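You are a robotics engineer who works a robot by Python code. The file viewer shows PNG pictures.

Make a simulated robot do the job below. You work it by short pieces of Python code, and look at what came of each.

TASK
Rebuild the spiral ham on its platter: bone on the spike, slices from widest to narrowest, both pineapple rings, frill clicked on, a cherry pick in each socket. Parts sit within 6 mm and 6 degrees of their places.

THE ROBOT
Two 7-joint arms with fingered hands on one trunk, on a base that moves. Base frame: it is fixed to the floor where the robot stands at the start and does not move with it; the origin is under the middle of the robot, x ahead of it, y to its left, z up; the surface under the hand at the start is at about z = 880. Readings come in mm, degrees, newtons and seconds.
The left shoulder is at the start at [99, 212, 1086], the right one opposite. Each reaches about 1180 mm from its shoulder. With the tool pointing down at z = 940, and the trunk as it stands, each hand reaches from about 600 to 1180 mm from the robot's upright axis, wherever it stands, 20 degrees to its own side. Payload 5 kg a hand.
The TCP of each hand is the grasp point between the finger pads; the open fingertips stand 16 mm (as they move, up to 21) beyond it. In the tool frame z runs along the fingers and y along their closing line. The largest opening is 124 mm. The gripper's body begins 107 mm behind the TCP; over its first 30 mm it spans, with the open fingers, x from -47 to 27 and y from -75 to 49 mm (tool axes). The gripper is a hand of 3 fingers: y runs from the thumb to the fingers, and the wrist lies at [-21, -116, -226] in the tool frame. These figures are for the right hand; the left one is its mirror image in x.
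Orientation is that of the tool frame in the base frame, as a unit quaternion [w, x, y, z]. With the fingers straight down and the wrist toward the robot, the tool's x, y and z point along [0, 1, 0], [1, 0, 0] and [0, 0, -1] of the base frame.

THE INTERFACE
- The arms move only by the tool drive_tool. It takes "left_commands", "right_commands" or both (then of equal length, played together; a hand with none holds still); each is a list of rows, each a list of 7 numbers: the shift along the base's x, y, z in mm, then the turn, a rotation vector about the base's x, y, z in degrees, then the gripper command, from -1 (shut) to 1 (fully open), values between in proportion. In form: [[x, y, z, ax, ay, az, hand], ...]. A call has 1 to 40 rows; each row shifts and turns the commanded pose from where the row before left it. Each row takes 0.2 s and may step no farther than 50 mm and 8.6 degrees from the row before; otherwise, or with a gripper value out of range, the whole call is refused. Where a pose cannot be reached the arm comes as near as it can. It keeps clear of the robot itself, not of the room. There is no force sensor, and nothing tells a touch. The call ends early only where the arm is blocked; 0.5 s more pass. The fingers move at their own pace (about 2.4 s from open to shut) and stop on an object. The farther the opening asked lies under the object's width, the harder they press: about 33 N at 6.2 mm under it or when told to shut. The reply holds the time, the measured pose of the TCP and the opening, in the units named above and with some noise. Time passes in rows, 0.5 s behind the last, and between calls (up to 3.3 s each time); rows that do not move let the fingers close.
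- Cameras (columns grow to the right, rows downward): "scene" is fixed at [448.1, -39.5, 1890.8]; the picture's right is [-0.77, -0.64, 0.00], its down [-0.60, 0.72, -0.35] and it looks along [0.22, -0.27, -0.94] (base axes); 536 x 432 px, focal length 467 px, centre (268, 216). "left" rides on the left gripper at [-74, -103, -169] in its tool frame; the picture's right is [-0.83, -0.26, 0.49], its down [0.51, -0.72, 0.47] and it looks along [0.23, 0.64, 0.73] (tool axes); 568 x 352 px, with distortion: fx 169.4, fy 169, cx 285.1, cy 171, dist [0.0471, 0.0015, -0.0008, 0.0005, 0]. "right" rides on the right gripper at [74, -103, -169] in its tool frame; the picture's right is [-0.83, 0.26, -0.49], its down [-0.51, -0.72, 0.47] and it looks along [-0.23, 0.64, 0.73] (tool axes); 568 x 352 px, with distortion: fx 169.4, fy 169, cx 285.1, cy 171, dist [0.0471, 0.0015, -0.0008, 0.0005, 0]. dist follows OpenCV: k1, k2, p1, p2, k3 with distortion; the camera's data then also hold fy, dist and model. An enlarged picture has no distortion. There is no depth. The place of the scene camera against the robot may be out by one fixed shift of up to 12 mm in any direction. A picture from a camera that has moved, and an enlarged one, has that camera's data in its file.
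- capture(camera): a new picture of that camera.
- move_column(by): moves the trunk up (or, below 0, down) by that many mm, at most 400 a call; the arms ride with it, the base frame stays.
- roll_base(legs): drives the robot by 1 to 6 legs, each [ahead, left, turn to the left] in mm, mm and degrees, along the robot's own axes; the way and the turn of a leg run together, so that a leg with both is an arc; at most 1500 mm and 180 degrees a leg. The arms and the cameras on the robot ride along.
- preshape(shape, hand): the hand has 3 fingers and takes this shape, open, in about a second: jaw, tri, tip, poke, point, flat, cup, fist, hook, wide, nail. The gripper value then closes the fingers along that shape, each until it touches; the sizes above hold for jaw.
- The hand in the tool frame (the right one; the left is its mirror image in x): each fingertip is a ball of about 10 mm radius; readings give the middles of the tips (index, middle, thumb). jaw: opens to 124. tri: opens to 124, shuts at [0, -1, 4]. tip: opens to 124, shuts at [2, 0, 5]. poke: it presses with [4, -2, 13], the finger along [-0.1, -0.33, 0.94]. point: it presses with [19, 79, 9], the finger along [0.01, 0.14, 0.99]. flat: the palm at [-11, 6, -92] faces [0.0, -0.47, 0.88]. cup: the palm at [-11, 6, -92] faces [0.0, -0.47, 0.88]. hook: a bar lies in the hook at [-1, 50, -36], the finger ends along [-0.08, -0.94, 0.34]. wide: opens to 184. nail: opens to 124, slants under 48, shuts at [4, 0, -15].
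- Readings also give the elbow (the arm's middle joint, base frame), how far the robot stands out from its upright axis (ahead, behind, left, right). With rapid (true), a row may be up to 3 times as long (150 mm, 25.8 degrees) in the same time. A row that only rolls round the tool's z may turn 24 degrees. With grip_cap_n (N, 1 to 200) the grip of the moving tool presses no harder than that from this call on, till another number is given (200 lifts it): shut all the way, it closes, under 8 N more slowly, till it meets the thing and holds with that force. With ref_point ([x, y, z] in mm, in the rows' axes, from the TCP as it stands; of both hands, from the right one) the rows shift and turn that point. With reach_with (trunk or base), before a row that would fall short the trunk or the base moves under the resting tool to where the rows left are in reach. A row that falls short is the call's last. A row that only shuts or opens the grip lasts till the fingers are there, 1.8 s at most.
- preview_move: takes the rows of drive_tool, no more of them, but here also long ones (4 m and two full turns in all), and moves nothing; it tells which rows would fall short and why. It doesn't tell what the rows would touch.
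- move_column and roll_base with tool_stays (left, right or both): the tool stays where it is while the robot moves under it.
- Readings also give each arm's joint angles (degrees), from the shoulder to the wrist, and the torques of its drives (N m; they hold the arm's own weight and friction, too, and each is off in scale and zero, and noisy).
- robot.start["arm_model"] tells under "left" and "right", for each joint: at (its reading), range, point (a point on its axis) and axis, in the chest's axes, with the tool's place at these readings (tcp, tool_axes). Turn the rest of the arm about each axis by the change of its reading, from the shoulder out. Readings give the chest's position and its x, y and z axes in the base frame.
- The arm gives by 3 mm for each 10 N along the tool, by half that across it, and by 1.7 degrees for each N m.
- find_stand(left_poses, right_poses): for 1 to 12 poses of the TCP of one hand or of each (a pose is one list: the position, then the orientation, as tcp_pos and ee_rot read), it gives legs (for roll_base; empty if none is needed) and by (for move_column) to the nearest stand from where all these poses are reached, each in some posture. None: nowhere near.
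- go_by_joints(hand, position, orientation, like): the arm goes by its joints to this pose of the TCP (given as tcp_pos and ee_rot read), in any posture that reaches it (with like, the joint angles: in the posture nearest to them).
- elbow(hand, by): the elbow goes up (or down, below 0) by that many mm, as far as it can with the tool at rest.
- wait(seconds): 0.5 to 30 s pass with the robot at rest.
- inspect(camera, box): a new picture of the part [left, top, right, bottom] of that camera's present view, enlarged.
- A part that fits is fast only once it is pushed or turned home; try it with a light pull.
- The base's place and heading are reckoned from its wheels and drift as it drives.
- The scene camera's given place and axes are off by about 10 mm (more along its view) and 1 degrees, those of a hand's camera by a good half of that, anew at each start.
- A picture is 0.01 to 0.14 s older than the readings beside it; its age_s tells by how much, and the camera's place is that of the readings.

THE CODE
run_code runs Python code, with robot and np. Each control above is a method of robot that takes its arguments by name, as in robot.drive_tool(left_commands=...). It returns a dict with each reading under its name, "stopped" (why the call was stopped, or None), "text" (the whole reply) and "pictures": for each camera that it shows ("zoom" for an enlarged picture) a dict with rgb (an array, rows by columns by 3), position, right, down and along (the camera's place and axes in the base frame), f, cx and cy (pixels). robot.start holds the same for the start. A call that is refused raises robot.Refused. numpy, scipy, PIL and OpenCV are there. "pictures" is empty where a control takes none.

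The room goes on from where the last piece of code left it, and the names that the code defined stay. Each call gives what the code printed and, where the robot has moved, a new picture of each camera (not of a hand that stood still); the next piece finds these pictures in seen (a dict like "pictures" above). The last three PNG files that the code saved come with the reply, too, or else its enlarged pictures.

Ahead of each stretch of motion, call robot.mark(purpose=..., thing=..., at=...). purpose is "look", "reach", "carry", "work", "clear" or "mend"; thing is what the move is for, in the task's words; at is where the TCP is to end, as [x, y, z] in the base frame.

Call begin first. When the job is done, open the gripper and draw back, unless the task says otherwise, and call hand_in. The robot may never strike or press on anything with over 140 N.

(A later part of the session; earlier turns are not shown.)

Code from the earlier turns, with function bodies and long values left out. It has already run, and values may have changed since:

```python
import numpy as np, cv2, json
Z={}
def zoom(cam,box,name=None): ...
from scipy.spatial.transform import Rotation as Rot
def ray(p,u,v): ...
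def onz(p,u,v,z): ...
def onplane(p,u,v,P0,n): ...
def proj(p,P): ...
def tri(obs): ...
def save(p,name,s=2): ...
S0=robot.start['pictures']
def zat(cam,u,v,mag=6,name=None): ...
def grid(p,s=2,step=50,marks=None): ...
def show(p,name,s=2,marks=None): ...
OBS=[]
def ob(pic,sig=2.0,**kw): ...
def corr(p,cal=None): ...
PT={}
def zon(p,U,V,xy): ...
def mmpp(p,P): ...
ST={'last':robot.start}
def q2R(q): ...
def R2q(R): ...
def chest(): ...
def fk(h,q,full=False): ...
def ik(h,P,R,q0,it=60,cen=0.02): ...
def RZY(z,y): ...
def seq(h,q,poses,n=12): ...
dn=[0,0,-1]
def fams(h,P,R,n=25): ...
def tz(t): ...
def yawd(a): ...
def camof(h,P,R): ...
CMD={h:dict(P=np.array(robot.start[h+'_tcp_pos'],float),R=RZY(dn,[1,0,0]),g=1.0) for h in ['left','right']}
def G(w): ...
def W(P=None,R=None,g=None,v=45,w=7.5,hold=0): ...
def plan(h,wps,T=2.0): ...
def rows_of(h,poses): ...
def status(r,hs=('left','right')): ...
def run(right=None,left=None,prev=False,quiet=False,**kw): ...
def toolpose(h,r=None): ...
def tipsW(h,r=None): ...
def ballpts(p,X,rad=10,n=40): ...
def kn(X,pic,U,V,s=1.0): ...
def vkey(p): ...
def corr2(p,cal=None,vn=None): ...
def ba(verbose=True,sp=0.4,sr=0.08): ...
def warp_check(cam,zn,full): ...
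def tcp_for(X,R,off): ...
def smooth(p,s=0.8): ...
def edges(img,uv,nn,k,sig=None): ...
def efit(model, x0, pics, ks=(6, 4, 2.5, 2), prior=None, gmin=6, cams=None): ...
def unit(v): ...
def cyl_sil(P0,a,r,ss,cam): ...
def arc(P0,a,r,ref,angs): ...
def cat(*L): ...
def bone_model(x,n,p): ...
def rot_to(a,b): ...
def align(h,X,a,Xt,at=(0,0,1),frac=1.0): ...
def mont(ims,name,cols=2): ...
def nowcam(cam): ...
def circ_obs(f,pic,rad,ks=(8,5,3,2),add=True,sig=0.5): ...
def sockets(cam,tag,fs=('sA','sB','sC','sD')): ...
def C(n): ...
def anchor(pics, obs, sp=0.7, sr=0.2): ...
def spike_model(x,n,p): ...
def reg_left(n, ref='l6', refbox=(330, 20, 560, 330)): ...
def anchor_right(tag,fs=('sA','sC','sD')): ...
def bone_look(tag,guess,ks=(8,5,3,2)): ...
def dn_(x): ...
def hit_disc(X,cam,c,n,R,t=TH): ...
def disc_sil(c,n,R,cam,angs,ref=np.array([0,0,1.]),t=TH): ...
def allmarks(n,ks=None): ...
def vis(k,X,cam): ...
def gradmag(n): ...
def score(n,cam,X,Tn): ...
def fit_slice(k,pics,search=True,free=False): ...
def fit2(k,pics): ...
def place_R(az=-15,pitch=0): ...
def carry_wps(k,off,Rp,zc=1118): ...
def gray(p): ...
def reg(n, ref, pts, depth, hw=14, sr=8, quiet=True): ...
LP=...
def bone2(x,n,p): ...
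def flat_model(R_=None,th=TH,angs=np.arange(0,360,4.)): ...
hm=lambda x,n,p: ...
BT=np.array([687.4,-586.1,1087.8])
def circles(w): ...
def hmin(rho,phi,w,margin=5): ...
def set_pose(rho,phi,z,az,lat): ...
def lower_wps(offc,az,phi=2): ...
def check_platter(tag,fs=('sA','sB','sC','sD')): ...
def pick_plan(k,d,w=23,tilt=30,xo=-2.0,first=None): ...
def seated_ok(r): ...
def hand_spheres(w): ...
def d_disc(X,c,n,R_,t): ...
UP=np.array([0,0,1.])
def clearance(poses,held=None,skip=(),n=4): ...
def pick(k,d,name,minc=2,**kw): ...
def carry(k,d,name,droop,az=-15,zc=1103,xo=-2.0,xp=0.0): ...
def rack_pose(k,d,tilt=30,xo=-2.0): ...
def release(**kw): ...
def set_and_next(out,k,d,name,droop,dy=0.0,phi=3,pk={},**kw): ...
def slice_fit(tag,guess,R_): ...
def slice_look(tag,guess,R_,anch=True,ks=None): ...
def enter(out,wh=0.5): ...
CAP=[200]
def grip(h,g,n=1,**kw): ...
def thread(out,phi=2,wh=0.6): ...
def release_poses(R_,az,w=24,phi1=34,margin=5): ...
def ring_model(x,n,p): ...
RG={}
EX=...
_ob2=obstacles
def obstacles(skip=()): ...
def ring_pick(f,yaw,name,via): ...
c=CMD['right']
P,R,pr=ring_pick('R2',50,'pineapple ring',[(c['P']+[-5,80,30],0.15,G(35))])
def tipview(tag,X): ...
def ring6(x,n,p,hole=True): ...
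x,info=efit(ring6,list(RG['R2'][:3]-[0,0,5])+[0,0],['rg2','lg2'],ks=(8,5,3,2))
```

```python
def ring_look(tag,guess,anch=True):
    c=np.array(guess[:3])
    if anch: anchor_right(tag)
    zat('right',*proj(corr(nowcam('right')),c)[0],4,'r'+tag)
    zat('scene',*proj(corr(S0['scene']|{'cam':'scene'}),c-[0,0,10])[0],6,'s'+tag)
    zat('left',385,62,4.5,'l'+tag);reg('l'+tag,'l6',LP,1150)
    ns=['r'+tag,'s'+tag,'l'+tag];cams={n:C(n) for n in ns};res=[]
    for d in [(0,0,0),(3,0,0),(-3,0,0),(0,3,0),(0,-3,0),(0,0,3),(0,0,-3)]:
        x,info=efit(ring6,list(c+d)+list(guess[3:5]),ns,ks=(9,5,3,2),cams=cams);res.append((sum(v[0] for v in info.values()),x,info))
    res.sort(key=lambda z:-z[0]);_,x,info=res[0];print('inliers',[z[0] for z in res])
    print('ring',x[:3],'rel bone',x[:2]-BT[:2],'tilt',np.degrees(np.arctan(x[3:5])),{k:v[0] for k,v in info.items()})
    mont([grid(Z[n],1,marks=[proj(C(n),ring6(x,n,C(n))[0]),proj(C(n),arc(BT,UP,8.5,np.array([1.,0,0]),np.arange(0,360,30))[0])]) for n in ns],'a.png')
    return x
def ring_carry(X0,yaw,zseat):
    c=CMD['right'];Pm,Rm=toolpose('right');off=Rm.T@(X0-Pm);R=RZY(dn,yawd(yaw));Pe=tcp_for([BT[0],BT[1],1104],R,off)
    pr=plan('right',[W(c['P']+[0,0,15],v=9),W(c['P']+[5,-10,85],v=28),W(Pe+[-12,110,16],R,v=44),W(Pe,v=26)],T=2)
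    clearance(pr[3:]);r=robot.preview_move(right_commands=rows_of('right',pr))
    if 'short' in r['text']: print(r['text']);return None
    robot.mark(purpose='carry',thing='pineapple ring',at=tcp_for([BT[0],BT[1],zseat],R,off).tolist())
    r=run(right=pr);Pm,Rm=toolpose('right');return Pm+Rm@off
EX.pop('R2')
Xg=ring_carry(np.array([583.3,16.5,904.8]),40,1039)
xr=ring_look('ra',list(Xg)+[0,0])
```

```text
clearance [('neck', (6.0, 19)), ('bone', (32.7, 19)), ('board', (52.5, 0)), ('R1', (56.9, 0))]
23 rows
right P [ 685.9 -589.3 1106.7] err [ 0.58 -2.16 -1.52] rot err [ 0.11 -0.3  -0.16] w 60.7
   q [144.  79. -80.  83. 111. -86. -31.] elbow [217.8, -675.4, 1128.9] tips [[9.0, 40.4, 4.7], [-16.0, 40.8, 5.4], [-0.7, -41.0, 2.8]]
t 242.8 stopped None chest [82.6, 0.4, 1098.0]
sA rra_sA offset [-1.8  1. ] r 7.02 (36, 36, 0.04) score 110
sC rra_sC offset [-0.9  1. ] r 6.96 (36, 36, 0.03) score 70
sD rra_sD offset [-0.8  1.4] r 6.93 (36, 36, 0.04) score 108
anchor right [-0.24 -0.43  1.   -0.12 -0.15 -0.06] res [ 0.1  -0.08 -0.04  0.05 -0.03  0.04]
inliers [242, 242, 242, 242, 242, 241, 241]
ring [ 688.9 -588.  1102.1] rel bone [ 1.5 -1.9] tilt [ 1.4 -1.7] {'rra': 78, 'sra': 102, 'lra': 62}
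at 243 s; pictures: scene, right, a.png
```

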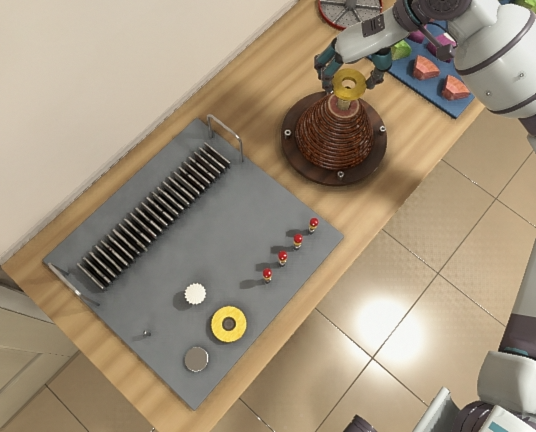

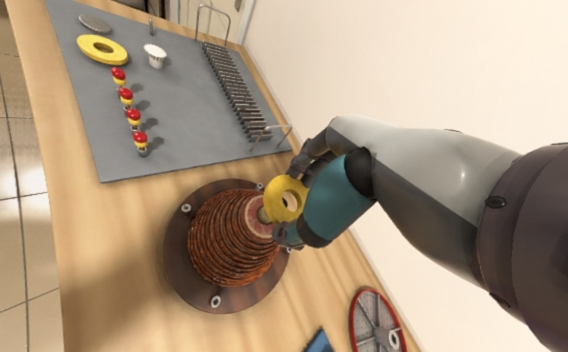

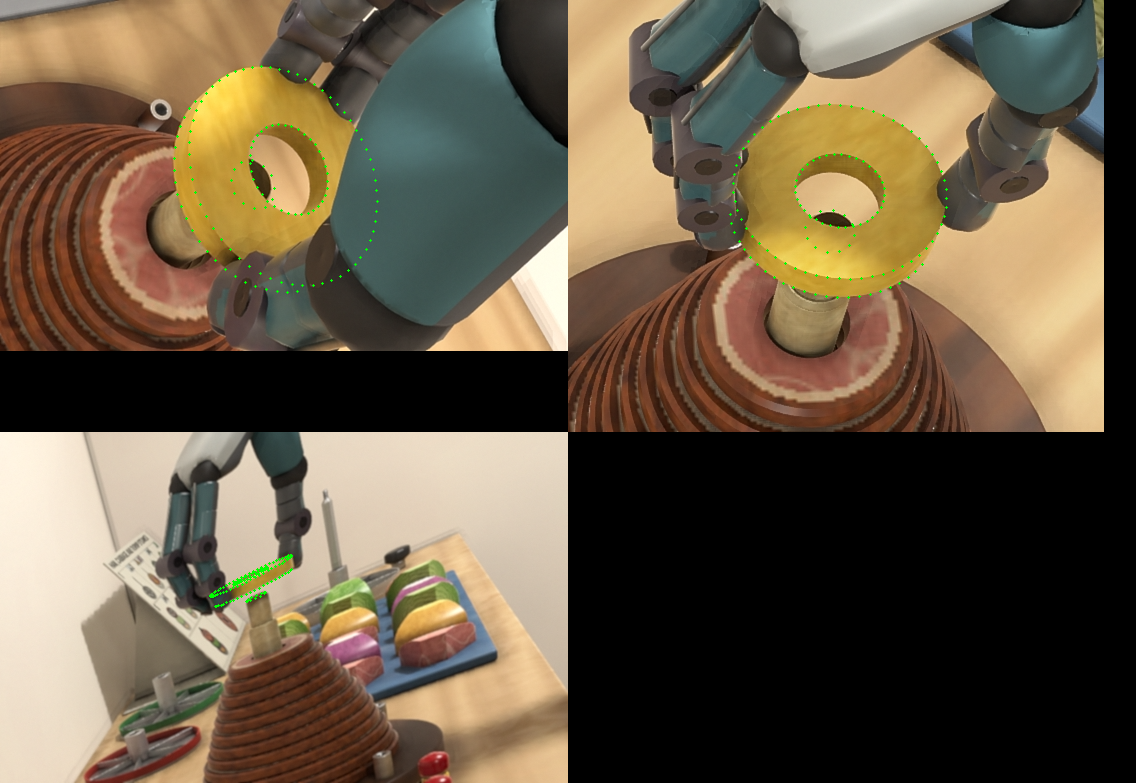

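```python
def ring_set(xr,zseat,tag):
    c=CMD['right'];err=np.array(ST['last']['right_tcp_pos'])-c['P'];Xc=xr[:3]-0.35*err
    P1=c['P']+[BT[0]-Xc[0],BT[1]-Xc[1],1096-Xc[2]];P2=P1+[0,0,zseat+1.5-1096]
    r=run(right=plan('right',[W(P1,v=6),W(P2+[0,0,6],v=10),W(P2,v=5)],T=1.3))
    return ring_look(tag,[BT[0],BT[1],zseat+1,xr[3],xr[4]])
xr2=ring_set(xr,1039,'rb')
```

```text
9 rows
right P [ 684.1 -585.9 1049.4] err [0.05 0.08 3.33] rot err [ 0.02 -0.77 -0.16] w 60.9
   q [138.  82. -81.  88. 111. -79. -33.] elbow [192.6, -681.9, 1112.9] tips [[9.0, 40.4, 4.7], [-15.3, 39.8, 5.3], [1.6, -40.4, 4.2]]
t 244.9 stopped None chest [83.0, 0.5, 1097.8]
sA rrb_sA offset [ 1.7 -0. ] r 7.04 (36, 36, 0.07) score 94
sC rrb_sC offset [1.8 0. ] r 6.97 (36, 36, 0.03) score 71
sD rrb_sD offset [1.7 0. ] r 6.96 (36, 36, 0.03) score 93
anchor right [-1.3  -0.09  0.19  0.01  0.08  0.02] res [ 0.1  -0.04 -0.09  0.07 -0.03 -0.02]
inliers [222, 222, 222, 221, 221, 220, 218]
ring [ 686.9 -584.9 1044.1] rel bone [-0.5  1.2] tilt [-0.5 -0.7] {'rrb': 67, 'srb': 87, 'lrb': 68}
at 245 s; pictures: scene, right, a.png
```

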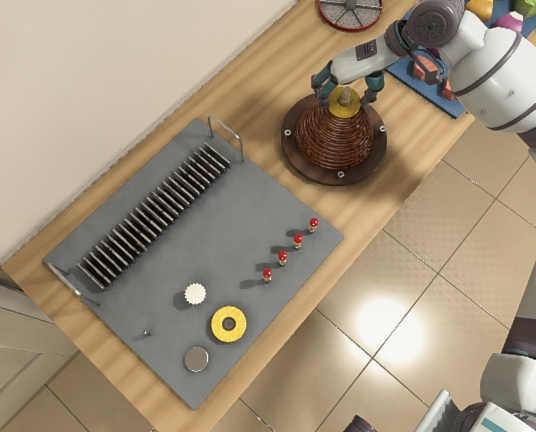

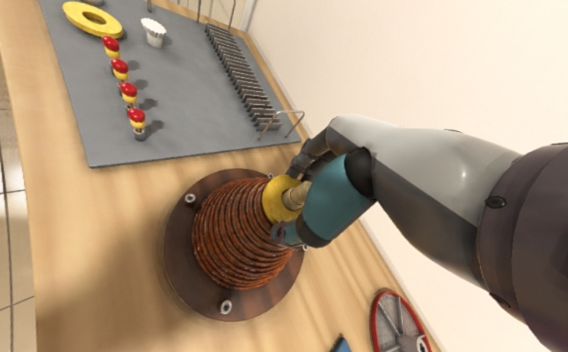

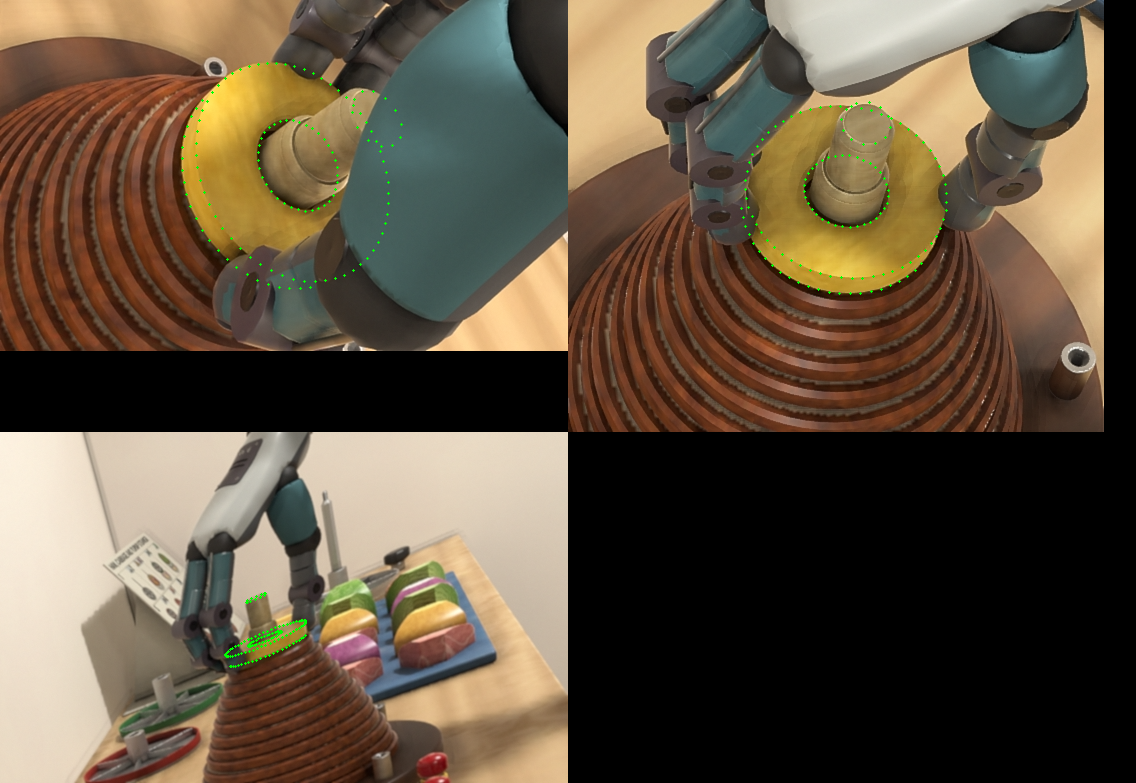

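```python
c=CMD['right']
robot.mark(purpose='clear',thing='pineapple ring',at=(c['P']+[0,0,75]).tolist())
r=run(right=[(c['P']+[0,0,2],c['R'],G(70)),(c['P']+[0,0,3.5],c['R'],G(84))],quiet=True)
EX['ring1']=(np.array([BT[0],BT[1],1039.]),UP,36,10)
c=CMD['right']
R=RZY(dn,yawd(80));X=RG['R1'][:3]-[0,0,5];P=X+[0,0,4.5]+2.0*R[:,0]
pr=plan('right',[W(c['P']+[0,0,72],v=24),W(P+[5,-25,125],R,G(86),v=45),W(P+[0,0,40],v=26),W(P+[0,0,8],v=14),W(P+[0,0,1.0],v=6)],T=1.6);clearance(pr,skip=('board',),n=6)
r=robot.preview_move(right_commands=rows_of('right',pr));print(r['text'])
if 'short' not in r['text']:
    robot.mark(purpose='reach',thing='second pineapple ring',at=P.tolist())
    r=run(right=pr);tipview('g3',X)
```

```text
clearance [('ring1', (6.1, 0)), ('R1', (7.2, 22)), ('st11', (11.6, 0)), ('st10', (20.2, 0)), ('bone', (26.8, 0)), ('neck', (29.8, 1))]
every row is in reach
right fingertips at the last pose, as now bent (base frame): [[577.0, -35.0, 903.0], [602.0, -39.0, 903.0], [569.0, -134.0, 904.0]]
23 rows
right P [577.1 -82.9 907.7] err [-0.26  0.63 -1.76] rot err [ 0.19 -0.48 -0.21] w 86.9
   q [131.  58. -89. 126. 103. -56. -14.] elbow [383.1, -600.6, 1107.1] tips [[8.9, 51.8, 4.5], [-15.4, 53.0, 5.3], [-0.3, -54.0, 3.7]]
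t 250.9 stopped None chest [83.1, -0.4, 1096.8]
tips rel [[ -1.8  53.5  -0.6]
 [ 22.4  50.4  -1.2]
 [-11.5 -52.2  -0.2]]
at 251 s; pictures: scene, right, a.png
```

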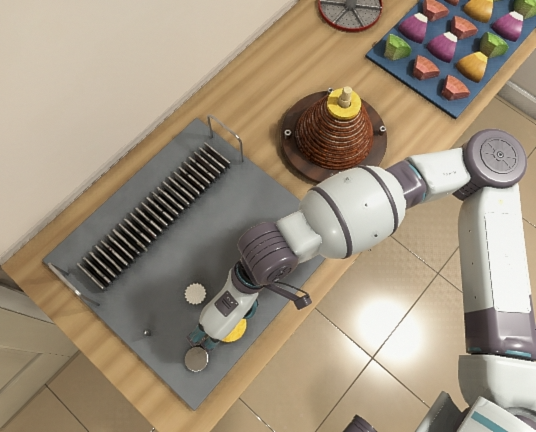

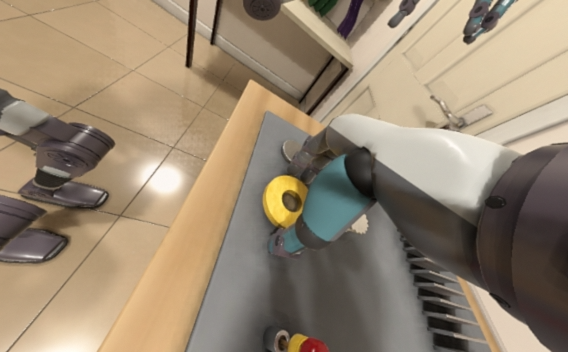

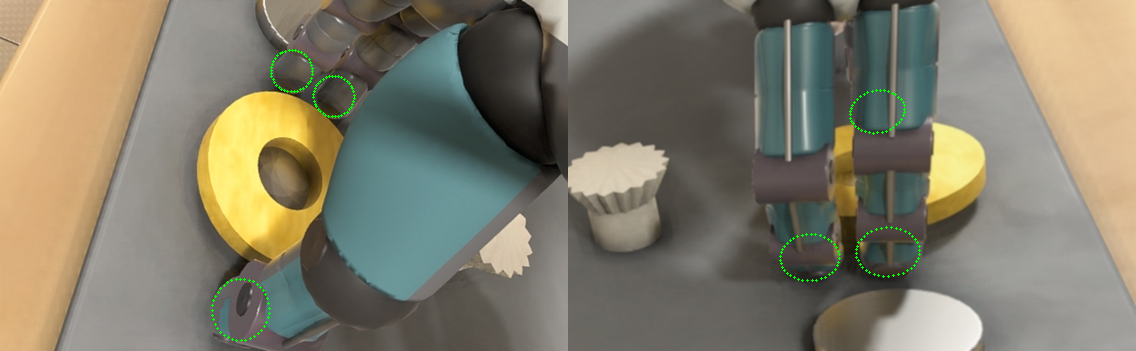

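```python
def neck_model(x,n,p):
    c=np.array(x[:3]);v=p['position']-c
    return cat(cyl_sil(c,UP,x[3],np.linspace(-22,-6,8),p['position']),arc(c,UP,x[4],-v,np.arange(-80,81,10)))
zat('scene',345,100,6,'s_ring1');zat('left',385,62,4.5,'l_ring1');reg('l_ring1','l6',LP,1150);zat('left',372,55,6,'l_ring1b');reg('l_ring1b','l6',LP,1150)
x,info=efit(ring6,[BT[0],BT[1],1039,0,0],['s_ring1','l_ring1b'],ks=(6,4,2));print('ring1',x[:3],np.degrees(x[3:]),info)
xn,info=efit(neck_model,[BT[0],BT[1],1086,10,8.5],['s_ring1','l_ring1b'],ks=(5,3,2),gmin=3);print('neck',xn,info)
mont([grid(Z[n],1,marks=[proj(C(n),neck_model(xn,n,C(n))[0])]) for n in ('s_ring1','l_ring1b')],'b.png')
r=grip('right',-1.,1)
EX.pop('R1')
if 56<r['right_gripper_width']<72:
    Xg=ring_carry(X+[0,0.5,0.3],60,1049)
    xr=ring_look('rc',list(Xg)+[0,0])
```

```text
ring1 [ 685.5 -585.1 1038.8] [-0.3 -0. ] {'s_ring1': (102, 120, 0.08), 'l_ring1b': (88, 120, 0.19)}
neck [ 686.7 -587.3 1085.1    9.3    8.9] {'s_ring1': (27, 33, 0.2), 'l_ring1b': (27, 33, 0.21)}
1 rows
right P [577.2 -82.9 908.1] err [-0.16  0.63 -1.36] rot err [ 0.19 -0.48 -0.21] w 63.9
   q [131.  58. -89. 126. 103. -56. -14.] elbow [383.1, -600.6, 1107.1] tips [[9.3, 40.9, 5.2], [-14.4, 36.0, 5.3], [0.4, -47.0, 3.4]]
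t 252.4 stopped None chest [83.1, -0.4, 1096.9]
clearance [('neck', (6.4, 16)), ('bone', (32.4, 16)), ('frill', (46.8, 0)), ('ring1', (49.4, 16))]
20 rows
right P [ 685.3 -587.1 1107.7] err [-0.29 -2.17 -0.15] rot err [ 0.13 -0.39 -0.27] w 59.8
   q [140.  75. -77.  76. 118. -94. -51.] elbow [249.0, -663.9, 1137.0] tips [[7.2, 39.4, 5.2], [-16.0, 37.1, 6.0], [1.4, -43.6, 3.8]]
t 257.0 stopped None chest [81.4, 0.8, 1101.1]
sA rrc_sA offset [ 2.6 -4.5] r 7.05 (0, 36, None) score -145
sC rrc_sC offset [-0.3  1. ] r 7.0 (36, 36, 0.03) score 84
sD rrc_sD offset [-4.8 -2.6] r 7.05 (0, 36, None) score -11
anchor right [ 0.08 -0.17 -0.06 -0.1  -0.04 -0.03] res [0.01 0.01]
inliers [198, 198, 197, 196, 196, 194, 194]
ring [ 688.1 -590.2 1102.4] rel bone [ 0.7 -4.1] tilt [ 0.2 -0.5] {'rrc': 60, 'src': 83, 'lrc': 55}
at 257 s; pictures: scene, right, b.png, a.png
```

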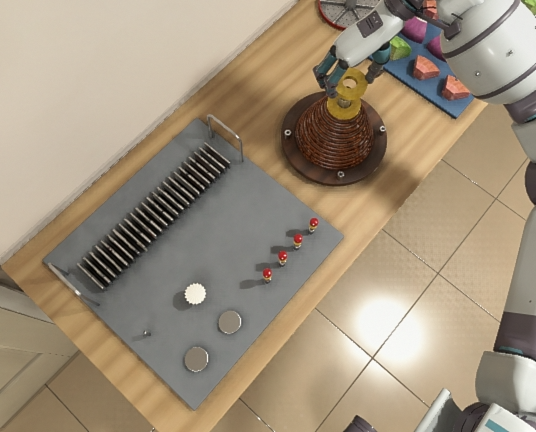

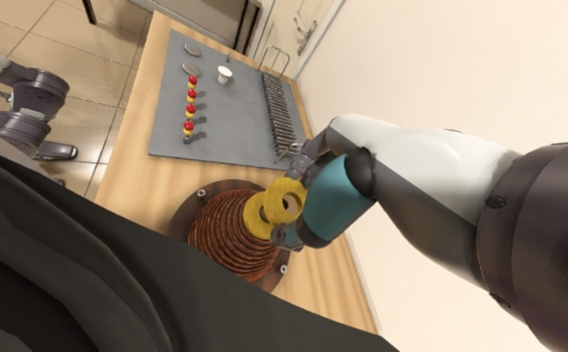

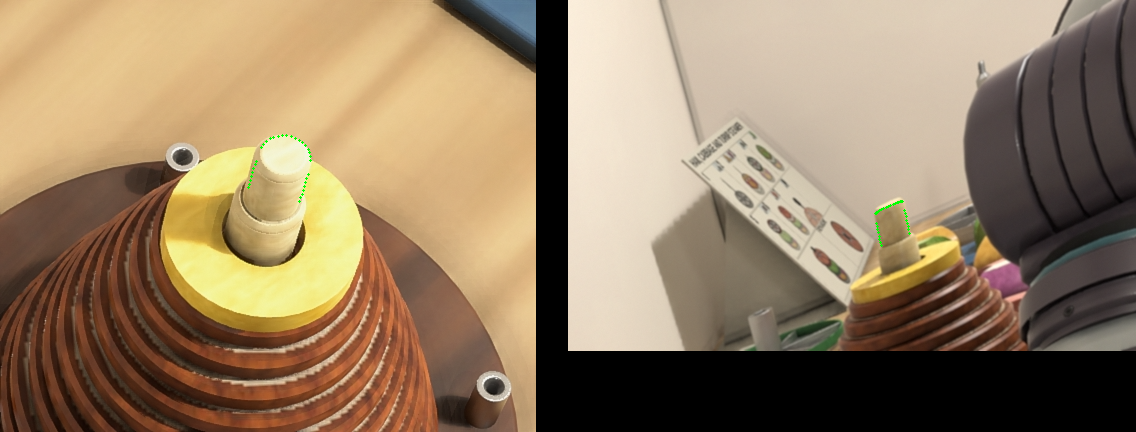

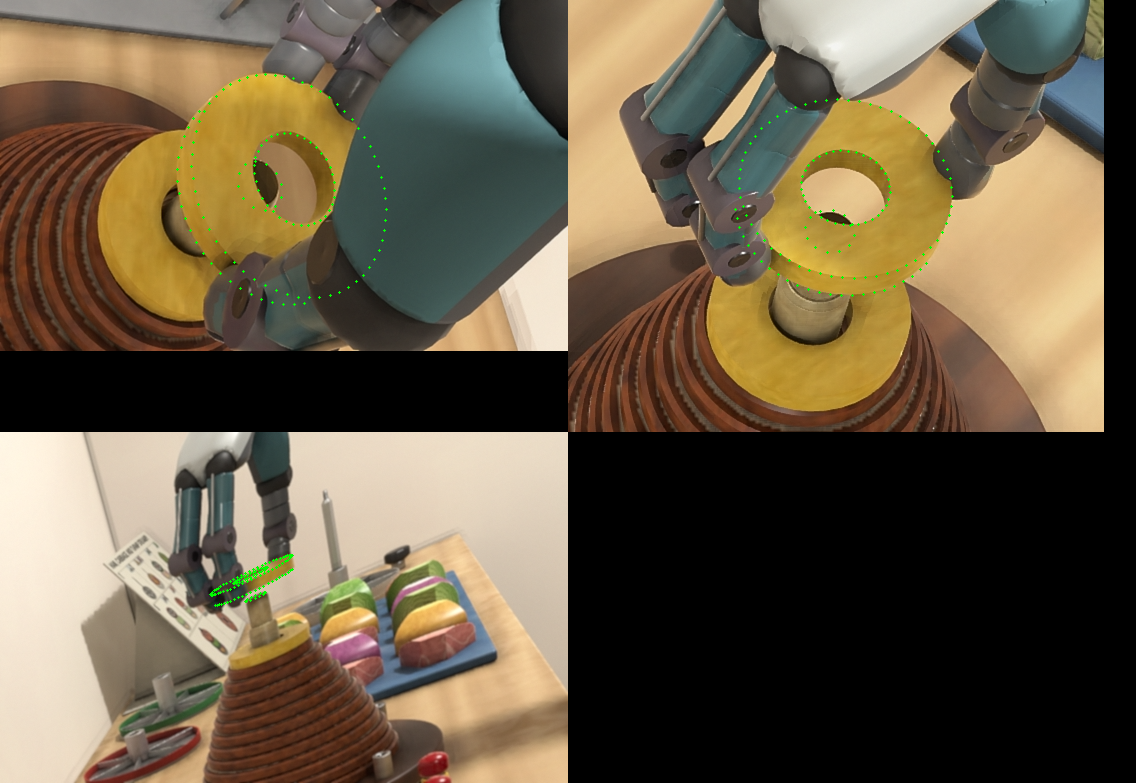

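```python
BT=np.array([687.1,-586.5,1086.0])
xr2=ring_set(xr,1051,'rd')
```

```text
8 rows
right P [ 684.5 -584.3 1056.4] err [ 0.05 -2.28 -1.54] rot err [ 0.13 -0.39 -0.27] w 59.8
   q [135.  78. -77.  80. 119. -90. -52.] elbow [233.0, -671.4, 1117.6] tips [[7.2, 39.4, 5.2], [-16.0, 37.1, 6.0], [1.4, -43.6, 3.8]]
t 258.8 stopped None chest [81.4, 0.6, 1101.1]
sA rrd_sA offset [ 4.7 -5.2] r 7.17 (8, 36, 0.29) score -104
sC rrd_sC offset [ 0.5 -0.1] r 6.96 (36, 36, 0.04) score 86
sD rrd_sD offset [0.5 0.3] r 6.96 (36, 36, 0.04) score 81
anchor right [-0.23 -0.18  0.52 -0.    0.07 -0.02] res [ 0.   -0.08  0.    0.07]
inliers [186, 186, 186, 185, 185, 184, 184]
ring [ 686.7 -586.6 1052.3] rel bone [-0.4 -0.1] tilt [-0.4 -0.1] {'rrd': 63, 'srd': 76, 'lrd': 47}
at 259 s; pictures: scene, right, a.png
```

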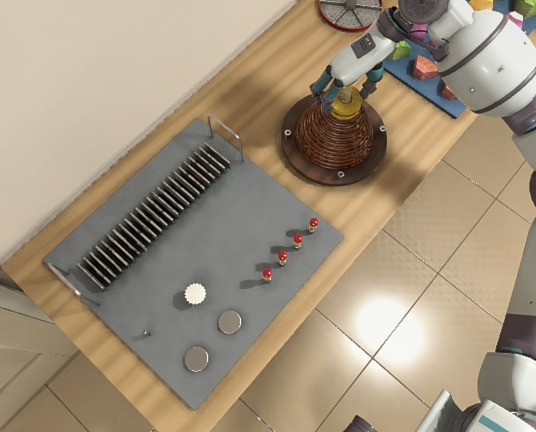

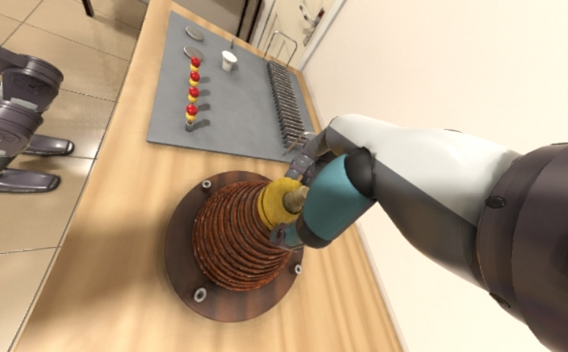

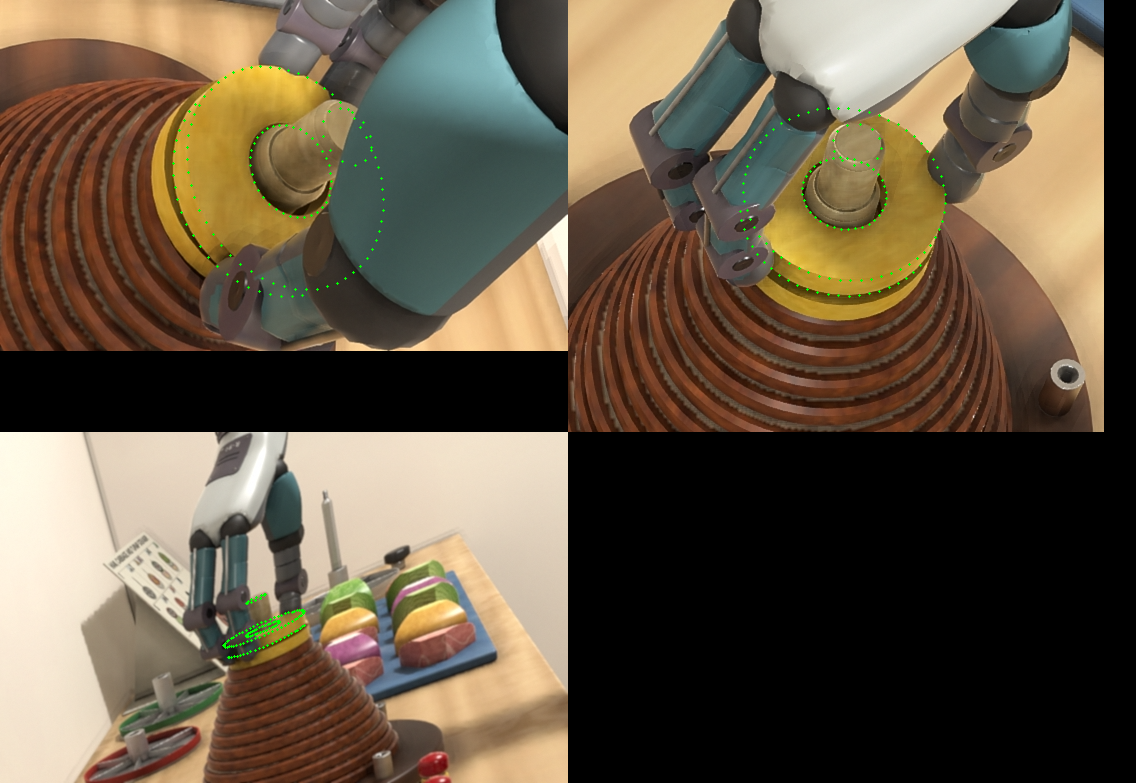

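```python
c=CMD['right']
robot.mark(purpose='clear',thing='second pineapple ring',at=(c['P']+[0,0,65]).tolist())
r=run(right=[(c['P']-[0,0,1],c['R'],G(70)),(c['P']+[0,0,1],c['R'],G(84))],quiet=True)
EX['ring2']=(np.array([BT[0],BT[1],1049.]),UP,36,10)
EX['ped1']=(np.array([580,-84,895.]),UP,26,10);EX['ped2']=(np.array([583,15,895.]),UP,26,10)
zat('left',386,155,6,'l_f3');zat('scene',195,294,6,'s_f3')
def sleeve_model(x,n,p):
    c=np.array([x[0],x[1],890.5]);v=p['position']-c
    return cat(cyl_sil(c,UP,x[2],np.linspace(3,14,6),p['position']),arc(c,UP,x[2],v,np.arange(-70,71,10)))
xf,info=efit(sleeve_model,[670.4,-83.4,14.5],['l_f3','r2_rings','r14_frill','r20'],ks=(6,4,2));print(xf,info,PT['ft'])
p=C('l_f3')
show(Z['l_f3'],'a.png',marks=[proj(p,sleeve_model(xf,'',p)[0]),proj(p,arc(np.array([xf[0],xf[1],910.]),UP,xf[2],p['position']-PT['ft'],np.arange(-90,91,15))[0]),proj(p,arc(np.array([xf[0],xf[1],928.5]),UP,22.5,p['position']-PT['ft'],np.arange(0,360,15))[0])])
```

```text
[672.  -82.5  14.3] {'l_f3': (6, 27, 0.56), 'r2_rings': (11, 27, 0.57), 'r14_frill': (20, 27, 0.23), 'r20': (0, 27, None)} [670.4 -83.1 929.3]
at 261 s; pictures: scene, right, a.png
```

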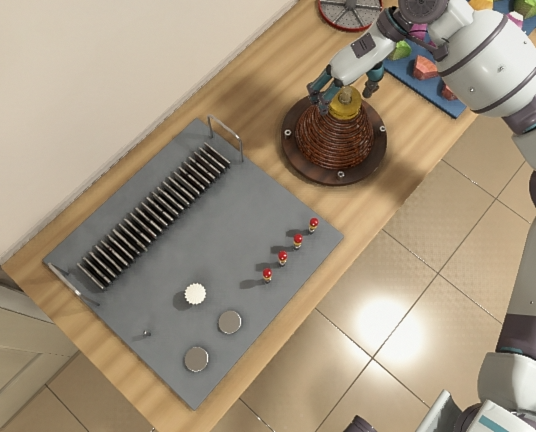

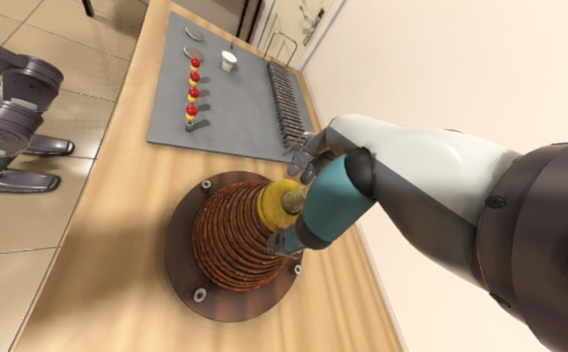

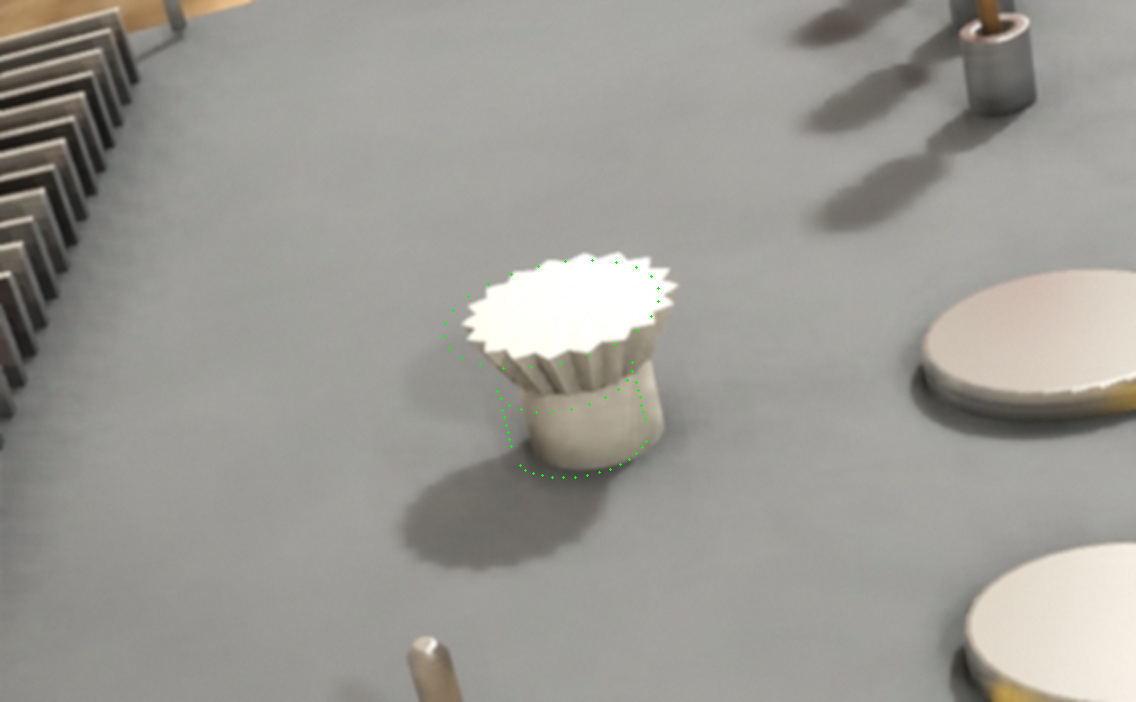

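```python
for n in ('s_f2','s_f3'):
    im=Z[n]['rgb'].min(-1)>150;lab,k=__import__('scipy.ndimage',fromlist=['label']).label(im);m=lab==lab[215,268];vv,uu=np.nonzero(m)
    print(n,m.sum(),onz(C(n),uu.mean()+.5,vv.mean()+.5,929.3))
XF=np.array([670.6,-83.0,890.5])
c=CMD['right'];RF=RZY(dn,yawd(40));PF=XF+[0,0,13.5+4.5]+3.0*RF[:,0]
pr=plan('right',[W(c['P']+[0,0,60],v=24),W(PF+[3,-25,130],RF,G(62),v=45),W(PF+[0,0,55],v=26),W(PF+[0,0,10],v=15),W(PF+[0,0,1.0],v=6)],T=1.6);clearance(pr,skip=('board',),n=5)
r=robot.preview_move(right_commands=rows_of('right',pr));print(r['text'])
if 'short' not in r['text']:
    robot.mark(purpose='reach',thing='frill',at=PF.tolist())
    r=run(right=pr);tipview('g4',XF+[0,0,13.5])
    zat('scene',345,100,6,'s_ring2');zat('left',372,55,6,'l_ring2');reg('l_ring2','l6',LP,1150)
    x,info=efit(ring6,[BT[0],BT[1],1049,0,0],['s_ring2','l_ring2'],ks=(6,4,2));print('ring2',x[:3],np.degrees(x[3:]),info)
    show(Z['s_ring2'],'b.png')
```

```text
s_f2 11477 [670.6 -83.4 929.3]
s_f3 11500 [670.6 -83.4 929.3]
clearance [('ring2', (8.1, 0)), ('frill', (9.0, 19)), ('ring1', (15.1, 0)), ('st11', (22.1, 0)), ('neck', (22.5, 3))]
every row is in reach
right fingertips at the last pose, as now bent (base frame): [[702.0, -42.0, 903.0], [718.0, -61.0, 903.0], [628.0, -115.0, 903.0]]
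23 rows
right P [669.9 -81.7 906.5] err [ 1.23 -1.   -3.  ] rot err [ 0.01 -0.51 -0.31] w 62.3
   q [132.  54. -92. 124.  74. -59.  36.] elbow [408.1, -573.4, 1126.4] tips [[8.0, 40.3, 4.6], [-15.0, 41.6, 4.9], [0.2, -41.8, 3.9]]
t 265.6 stopped None chest [81.8, 1.1, 1102.8]
tips rel [[ 25.2  33.2  -1.9]
 [ 40.9  16.3  -2. ]
 [-33.  -25.2  -1.7]]
ring2 [ 687.8 -587.3 1048.9] [0.2 0.2] {'s_ring2': (108, 120, 0.12), 'l_ring2': (59, 120, 0.35)}
at 266 s; pictures: scene, right, a.png, b.png
```

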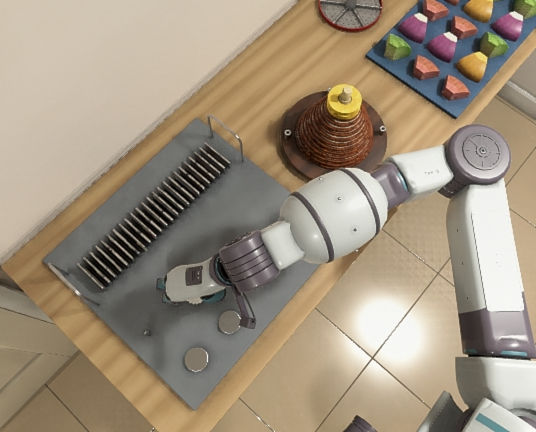

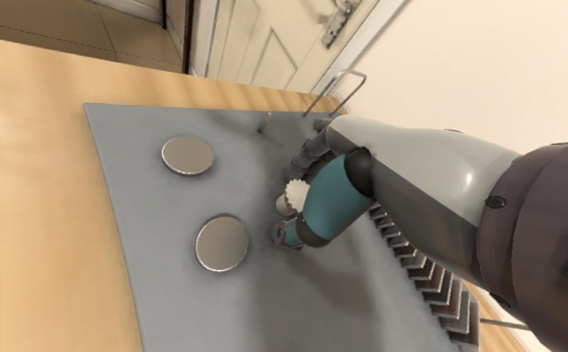

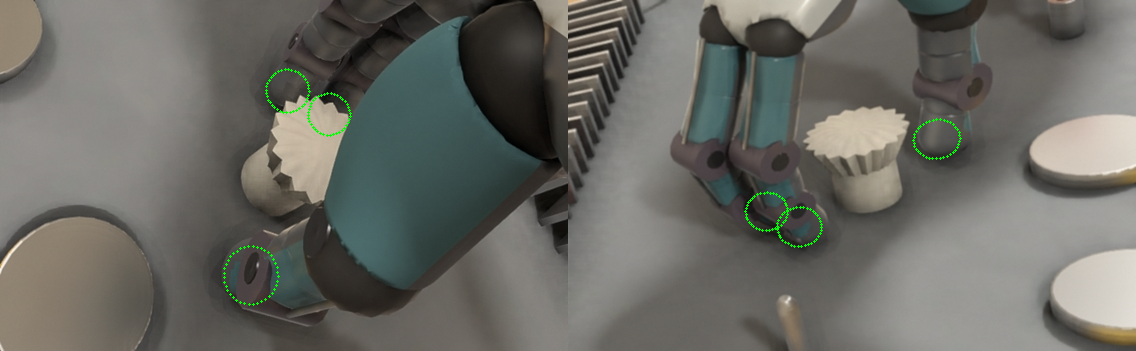

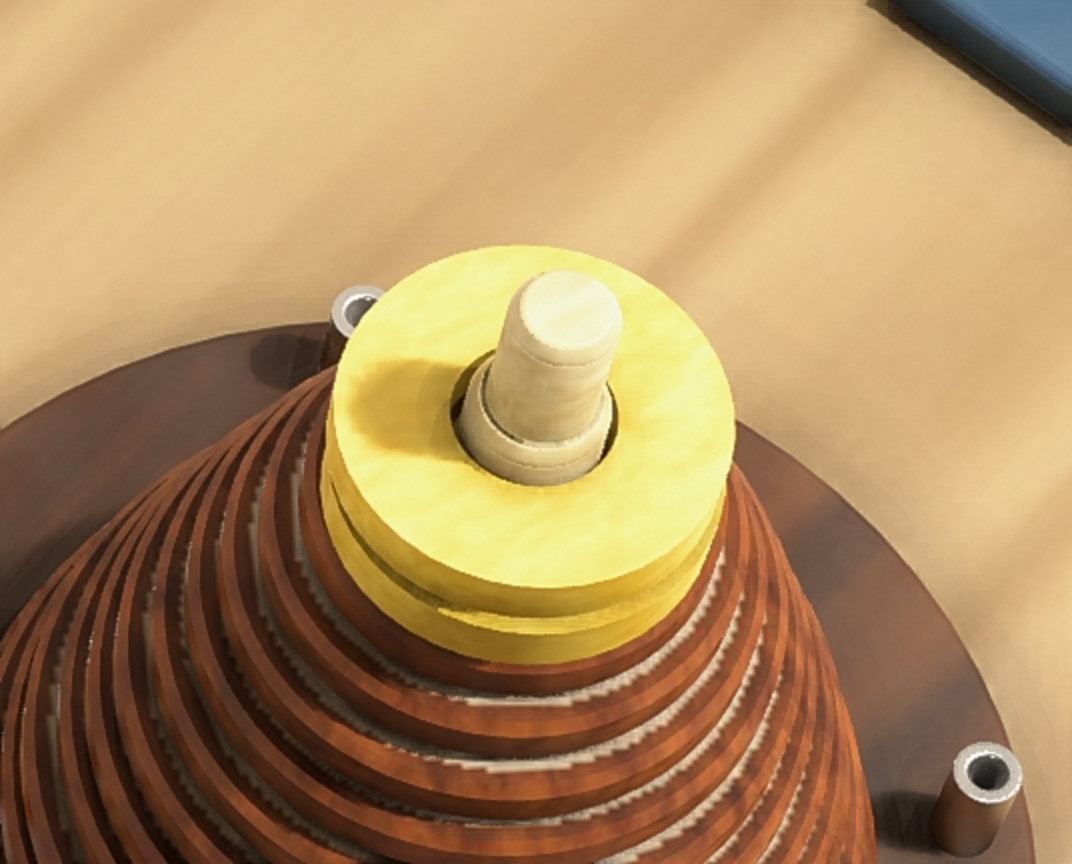

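```python
CAP[0]=9
r=grip('right',-1.,1)
tipview('g5',XF+[0,0,13.5])
```

```text
1 rows
right P [669.9 -81.7 906.4] err [ 1.23 -1.   -3.1 ] rot err [ 0.01 -0.51 -0.31] w 18.5
   q [132.  54. -92. 124.  74. -59.  36.] elbow [408.1, -573.4, 1126.4] tips [[8.9, 17.2, 4.5], [-15.5, 17.1, 5.3], [-0.6, -25.0, 3.4]]
t 267.7 stopped None chest [81.8, 1.0, 1102.8]
tips rel [[  6.9  19.1  -2. ]
 [ 22.4   0.3  -2.7]
 [-19.5 -15.1  -1.2]]
at 268 s; pictures: scene, right, a.png
```

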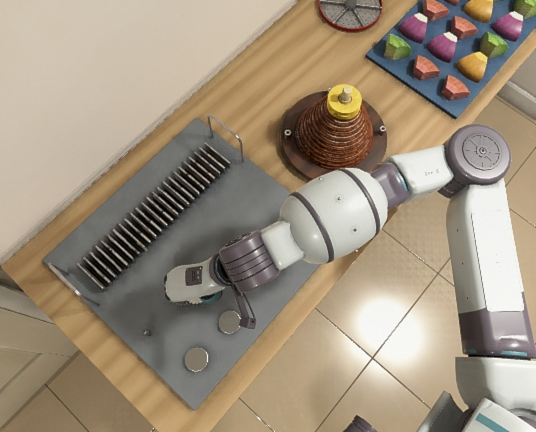

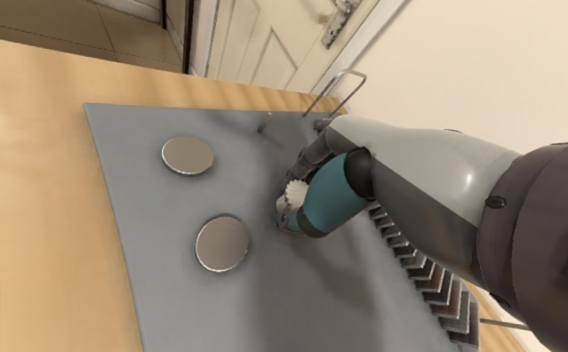

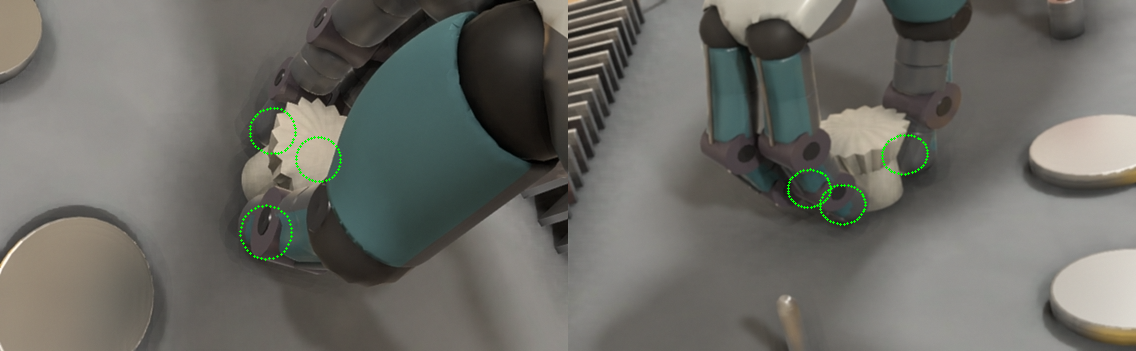

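```python
EX.pop('frill')
c=CMD['right'];Pm,Rm=toolpose('right');offF=Rm.T@(XF-Pm)+[0,-1,0];print(offF)
R=RZY(dn,yawd(15));Pe=tcp_for([BT[0],BT[1],1098],R,offF)
pr=plan('right',[W(c['P']+[0,0,35],v=11),W(c['P']+[0,-10,90],v=28),W(Pe+[-5,100,16],R,v=44),W(Pe,v=24)],T=2)
clearance(pr[3:]);r=robot.preview_move(right_commands=rows_of('right',pr));print(r['text'])
if 'short' not in r['text']:
    robot.mark(purpose='carry',thing='frill',at=tcp_for([BT[0],BT[1],1060],R,offF).tolist())
    r=run(right=pr)
    def three(tag,X,mr=5):
        anchor_right(tag)
        zat('right',*proj(corr(nowcam('right')),X)[0],mr,'r'+tag);zat('scene',*proj(corr(S0['scene']|{'cam':'scene'}),X)[0],6,'s'+tag);zat('left',372,55,6,'l'+tag);reg('l'+tag,'l6',LP,1150)
        return ['r'+tag,'s'+tag,'l'+tag]
    ns=three('f1',BT+[0,0,15])
    for n,f in zip(ns,'abc'): show(Z[n],f+'.png')
```

```text
[-1.4 -1.4 15.9]
clearance [('neck', (12.3, 17)), ('bone', (38.5, 17)), ('board', (40.0, 0)), ('ring2', (45.4, 17))]
every row is in reach
right fingertips at the last pose, as now bent (base frame): [[702.0, -573.0, 1107.0], [708.0, -596.0, 1107.0], [665.0, -592.0, 1108.0]]
21 rows
right P [ 688.8 -585.4 1111.7] err [ 0.7  -0.58 -2.21] rot err [-0.14 -0.18 -0.14] w 17.7
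   q [145.  82. -81.  93.  96. -80.  -3.] elbow [189.7, -683.8, 1127.7] tips [[8.9, 17.2, 4.5], [-15.9, 16.6, 4.7], [0.6, -22.5, 3.8]]
t 272.2 stopped None chest [81.9, 0.9, 1102.5]
sA rf1_sA offset [-0.1  1. ] r 7.04 (36, 36, 0.04) score 119
sC rf1_sC offset [0.2 1. ] r 6.97 (36, 36, 0.04) score 74
sD rf1_sD offset [0.2 1.1] r 6.93 (36, 36, 0.04) score 155
anchor right [-0.3  -0.28  0.31 -0.1  -0.01 -0.03] res [ 0.04 -0.09  0.01  0.09 -0.03  0.01]
at 272 s; pictures: scene, right, a.png, b.png, c.png
```

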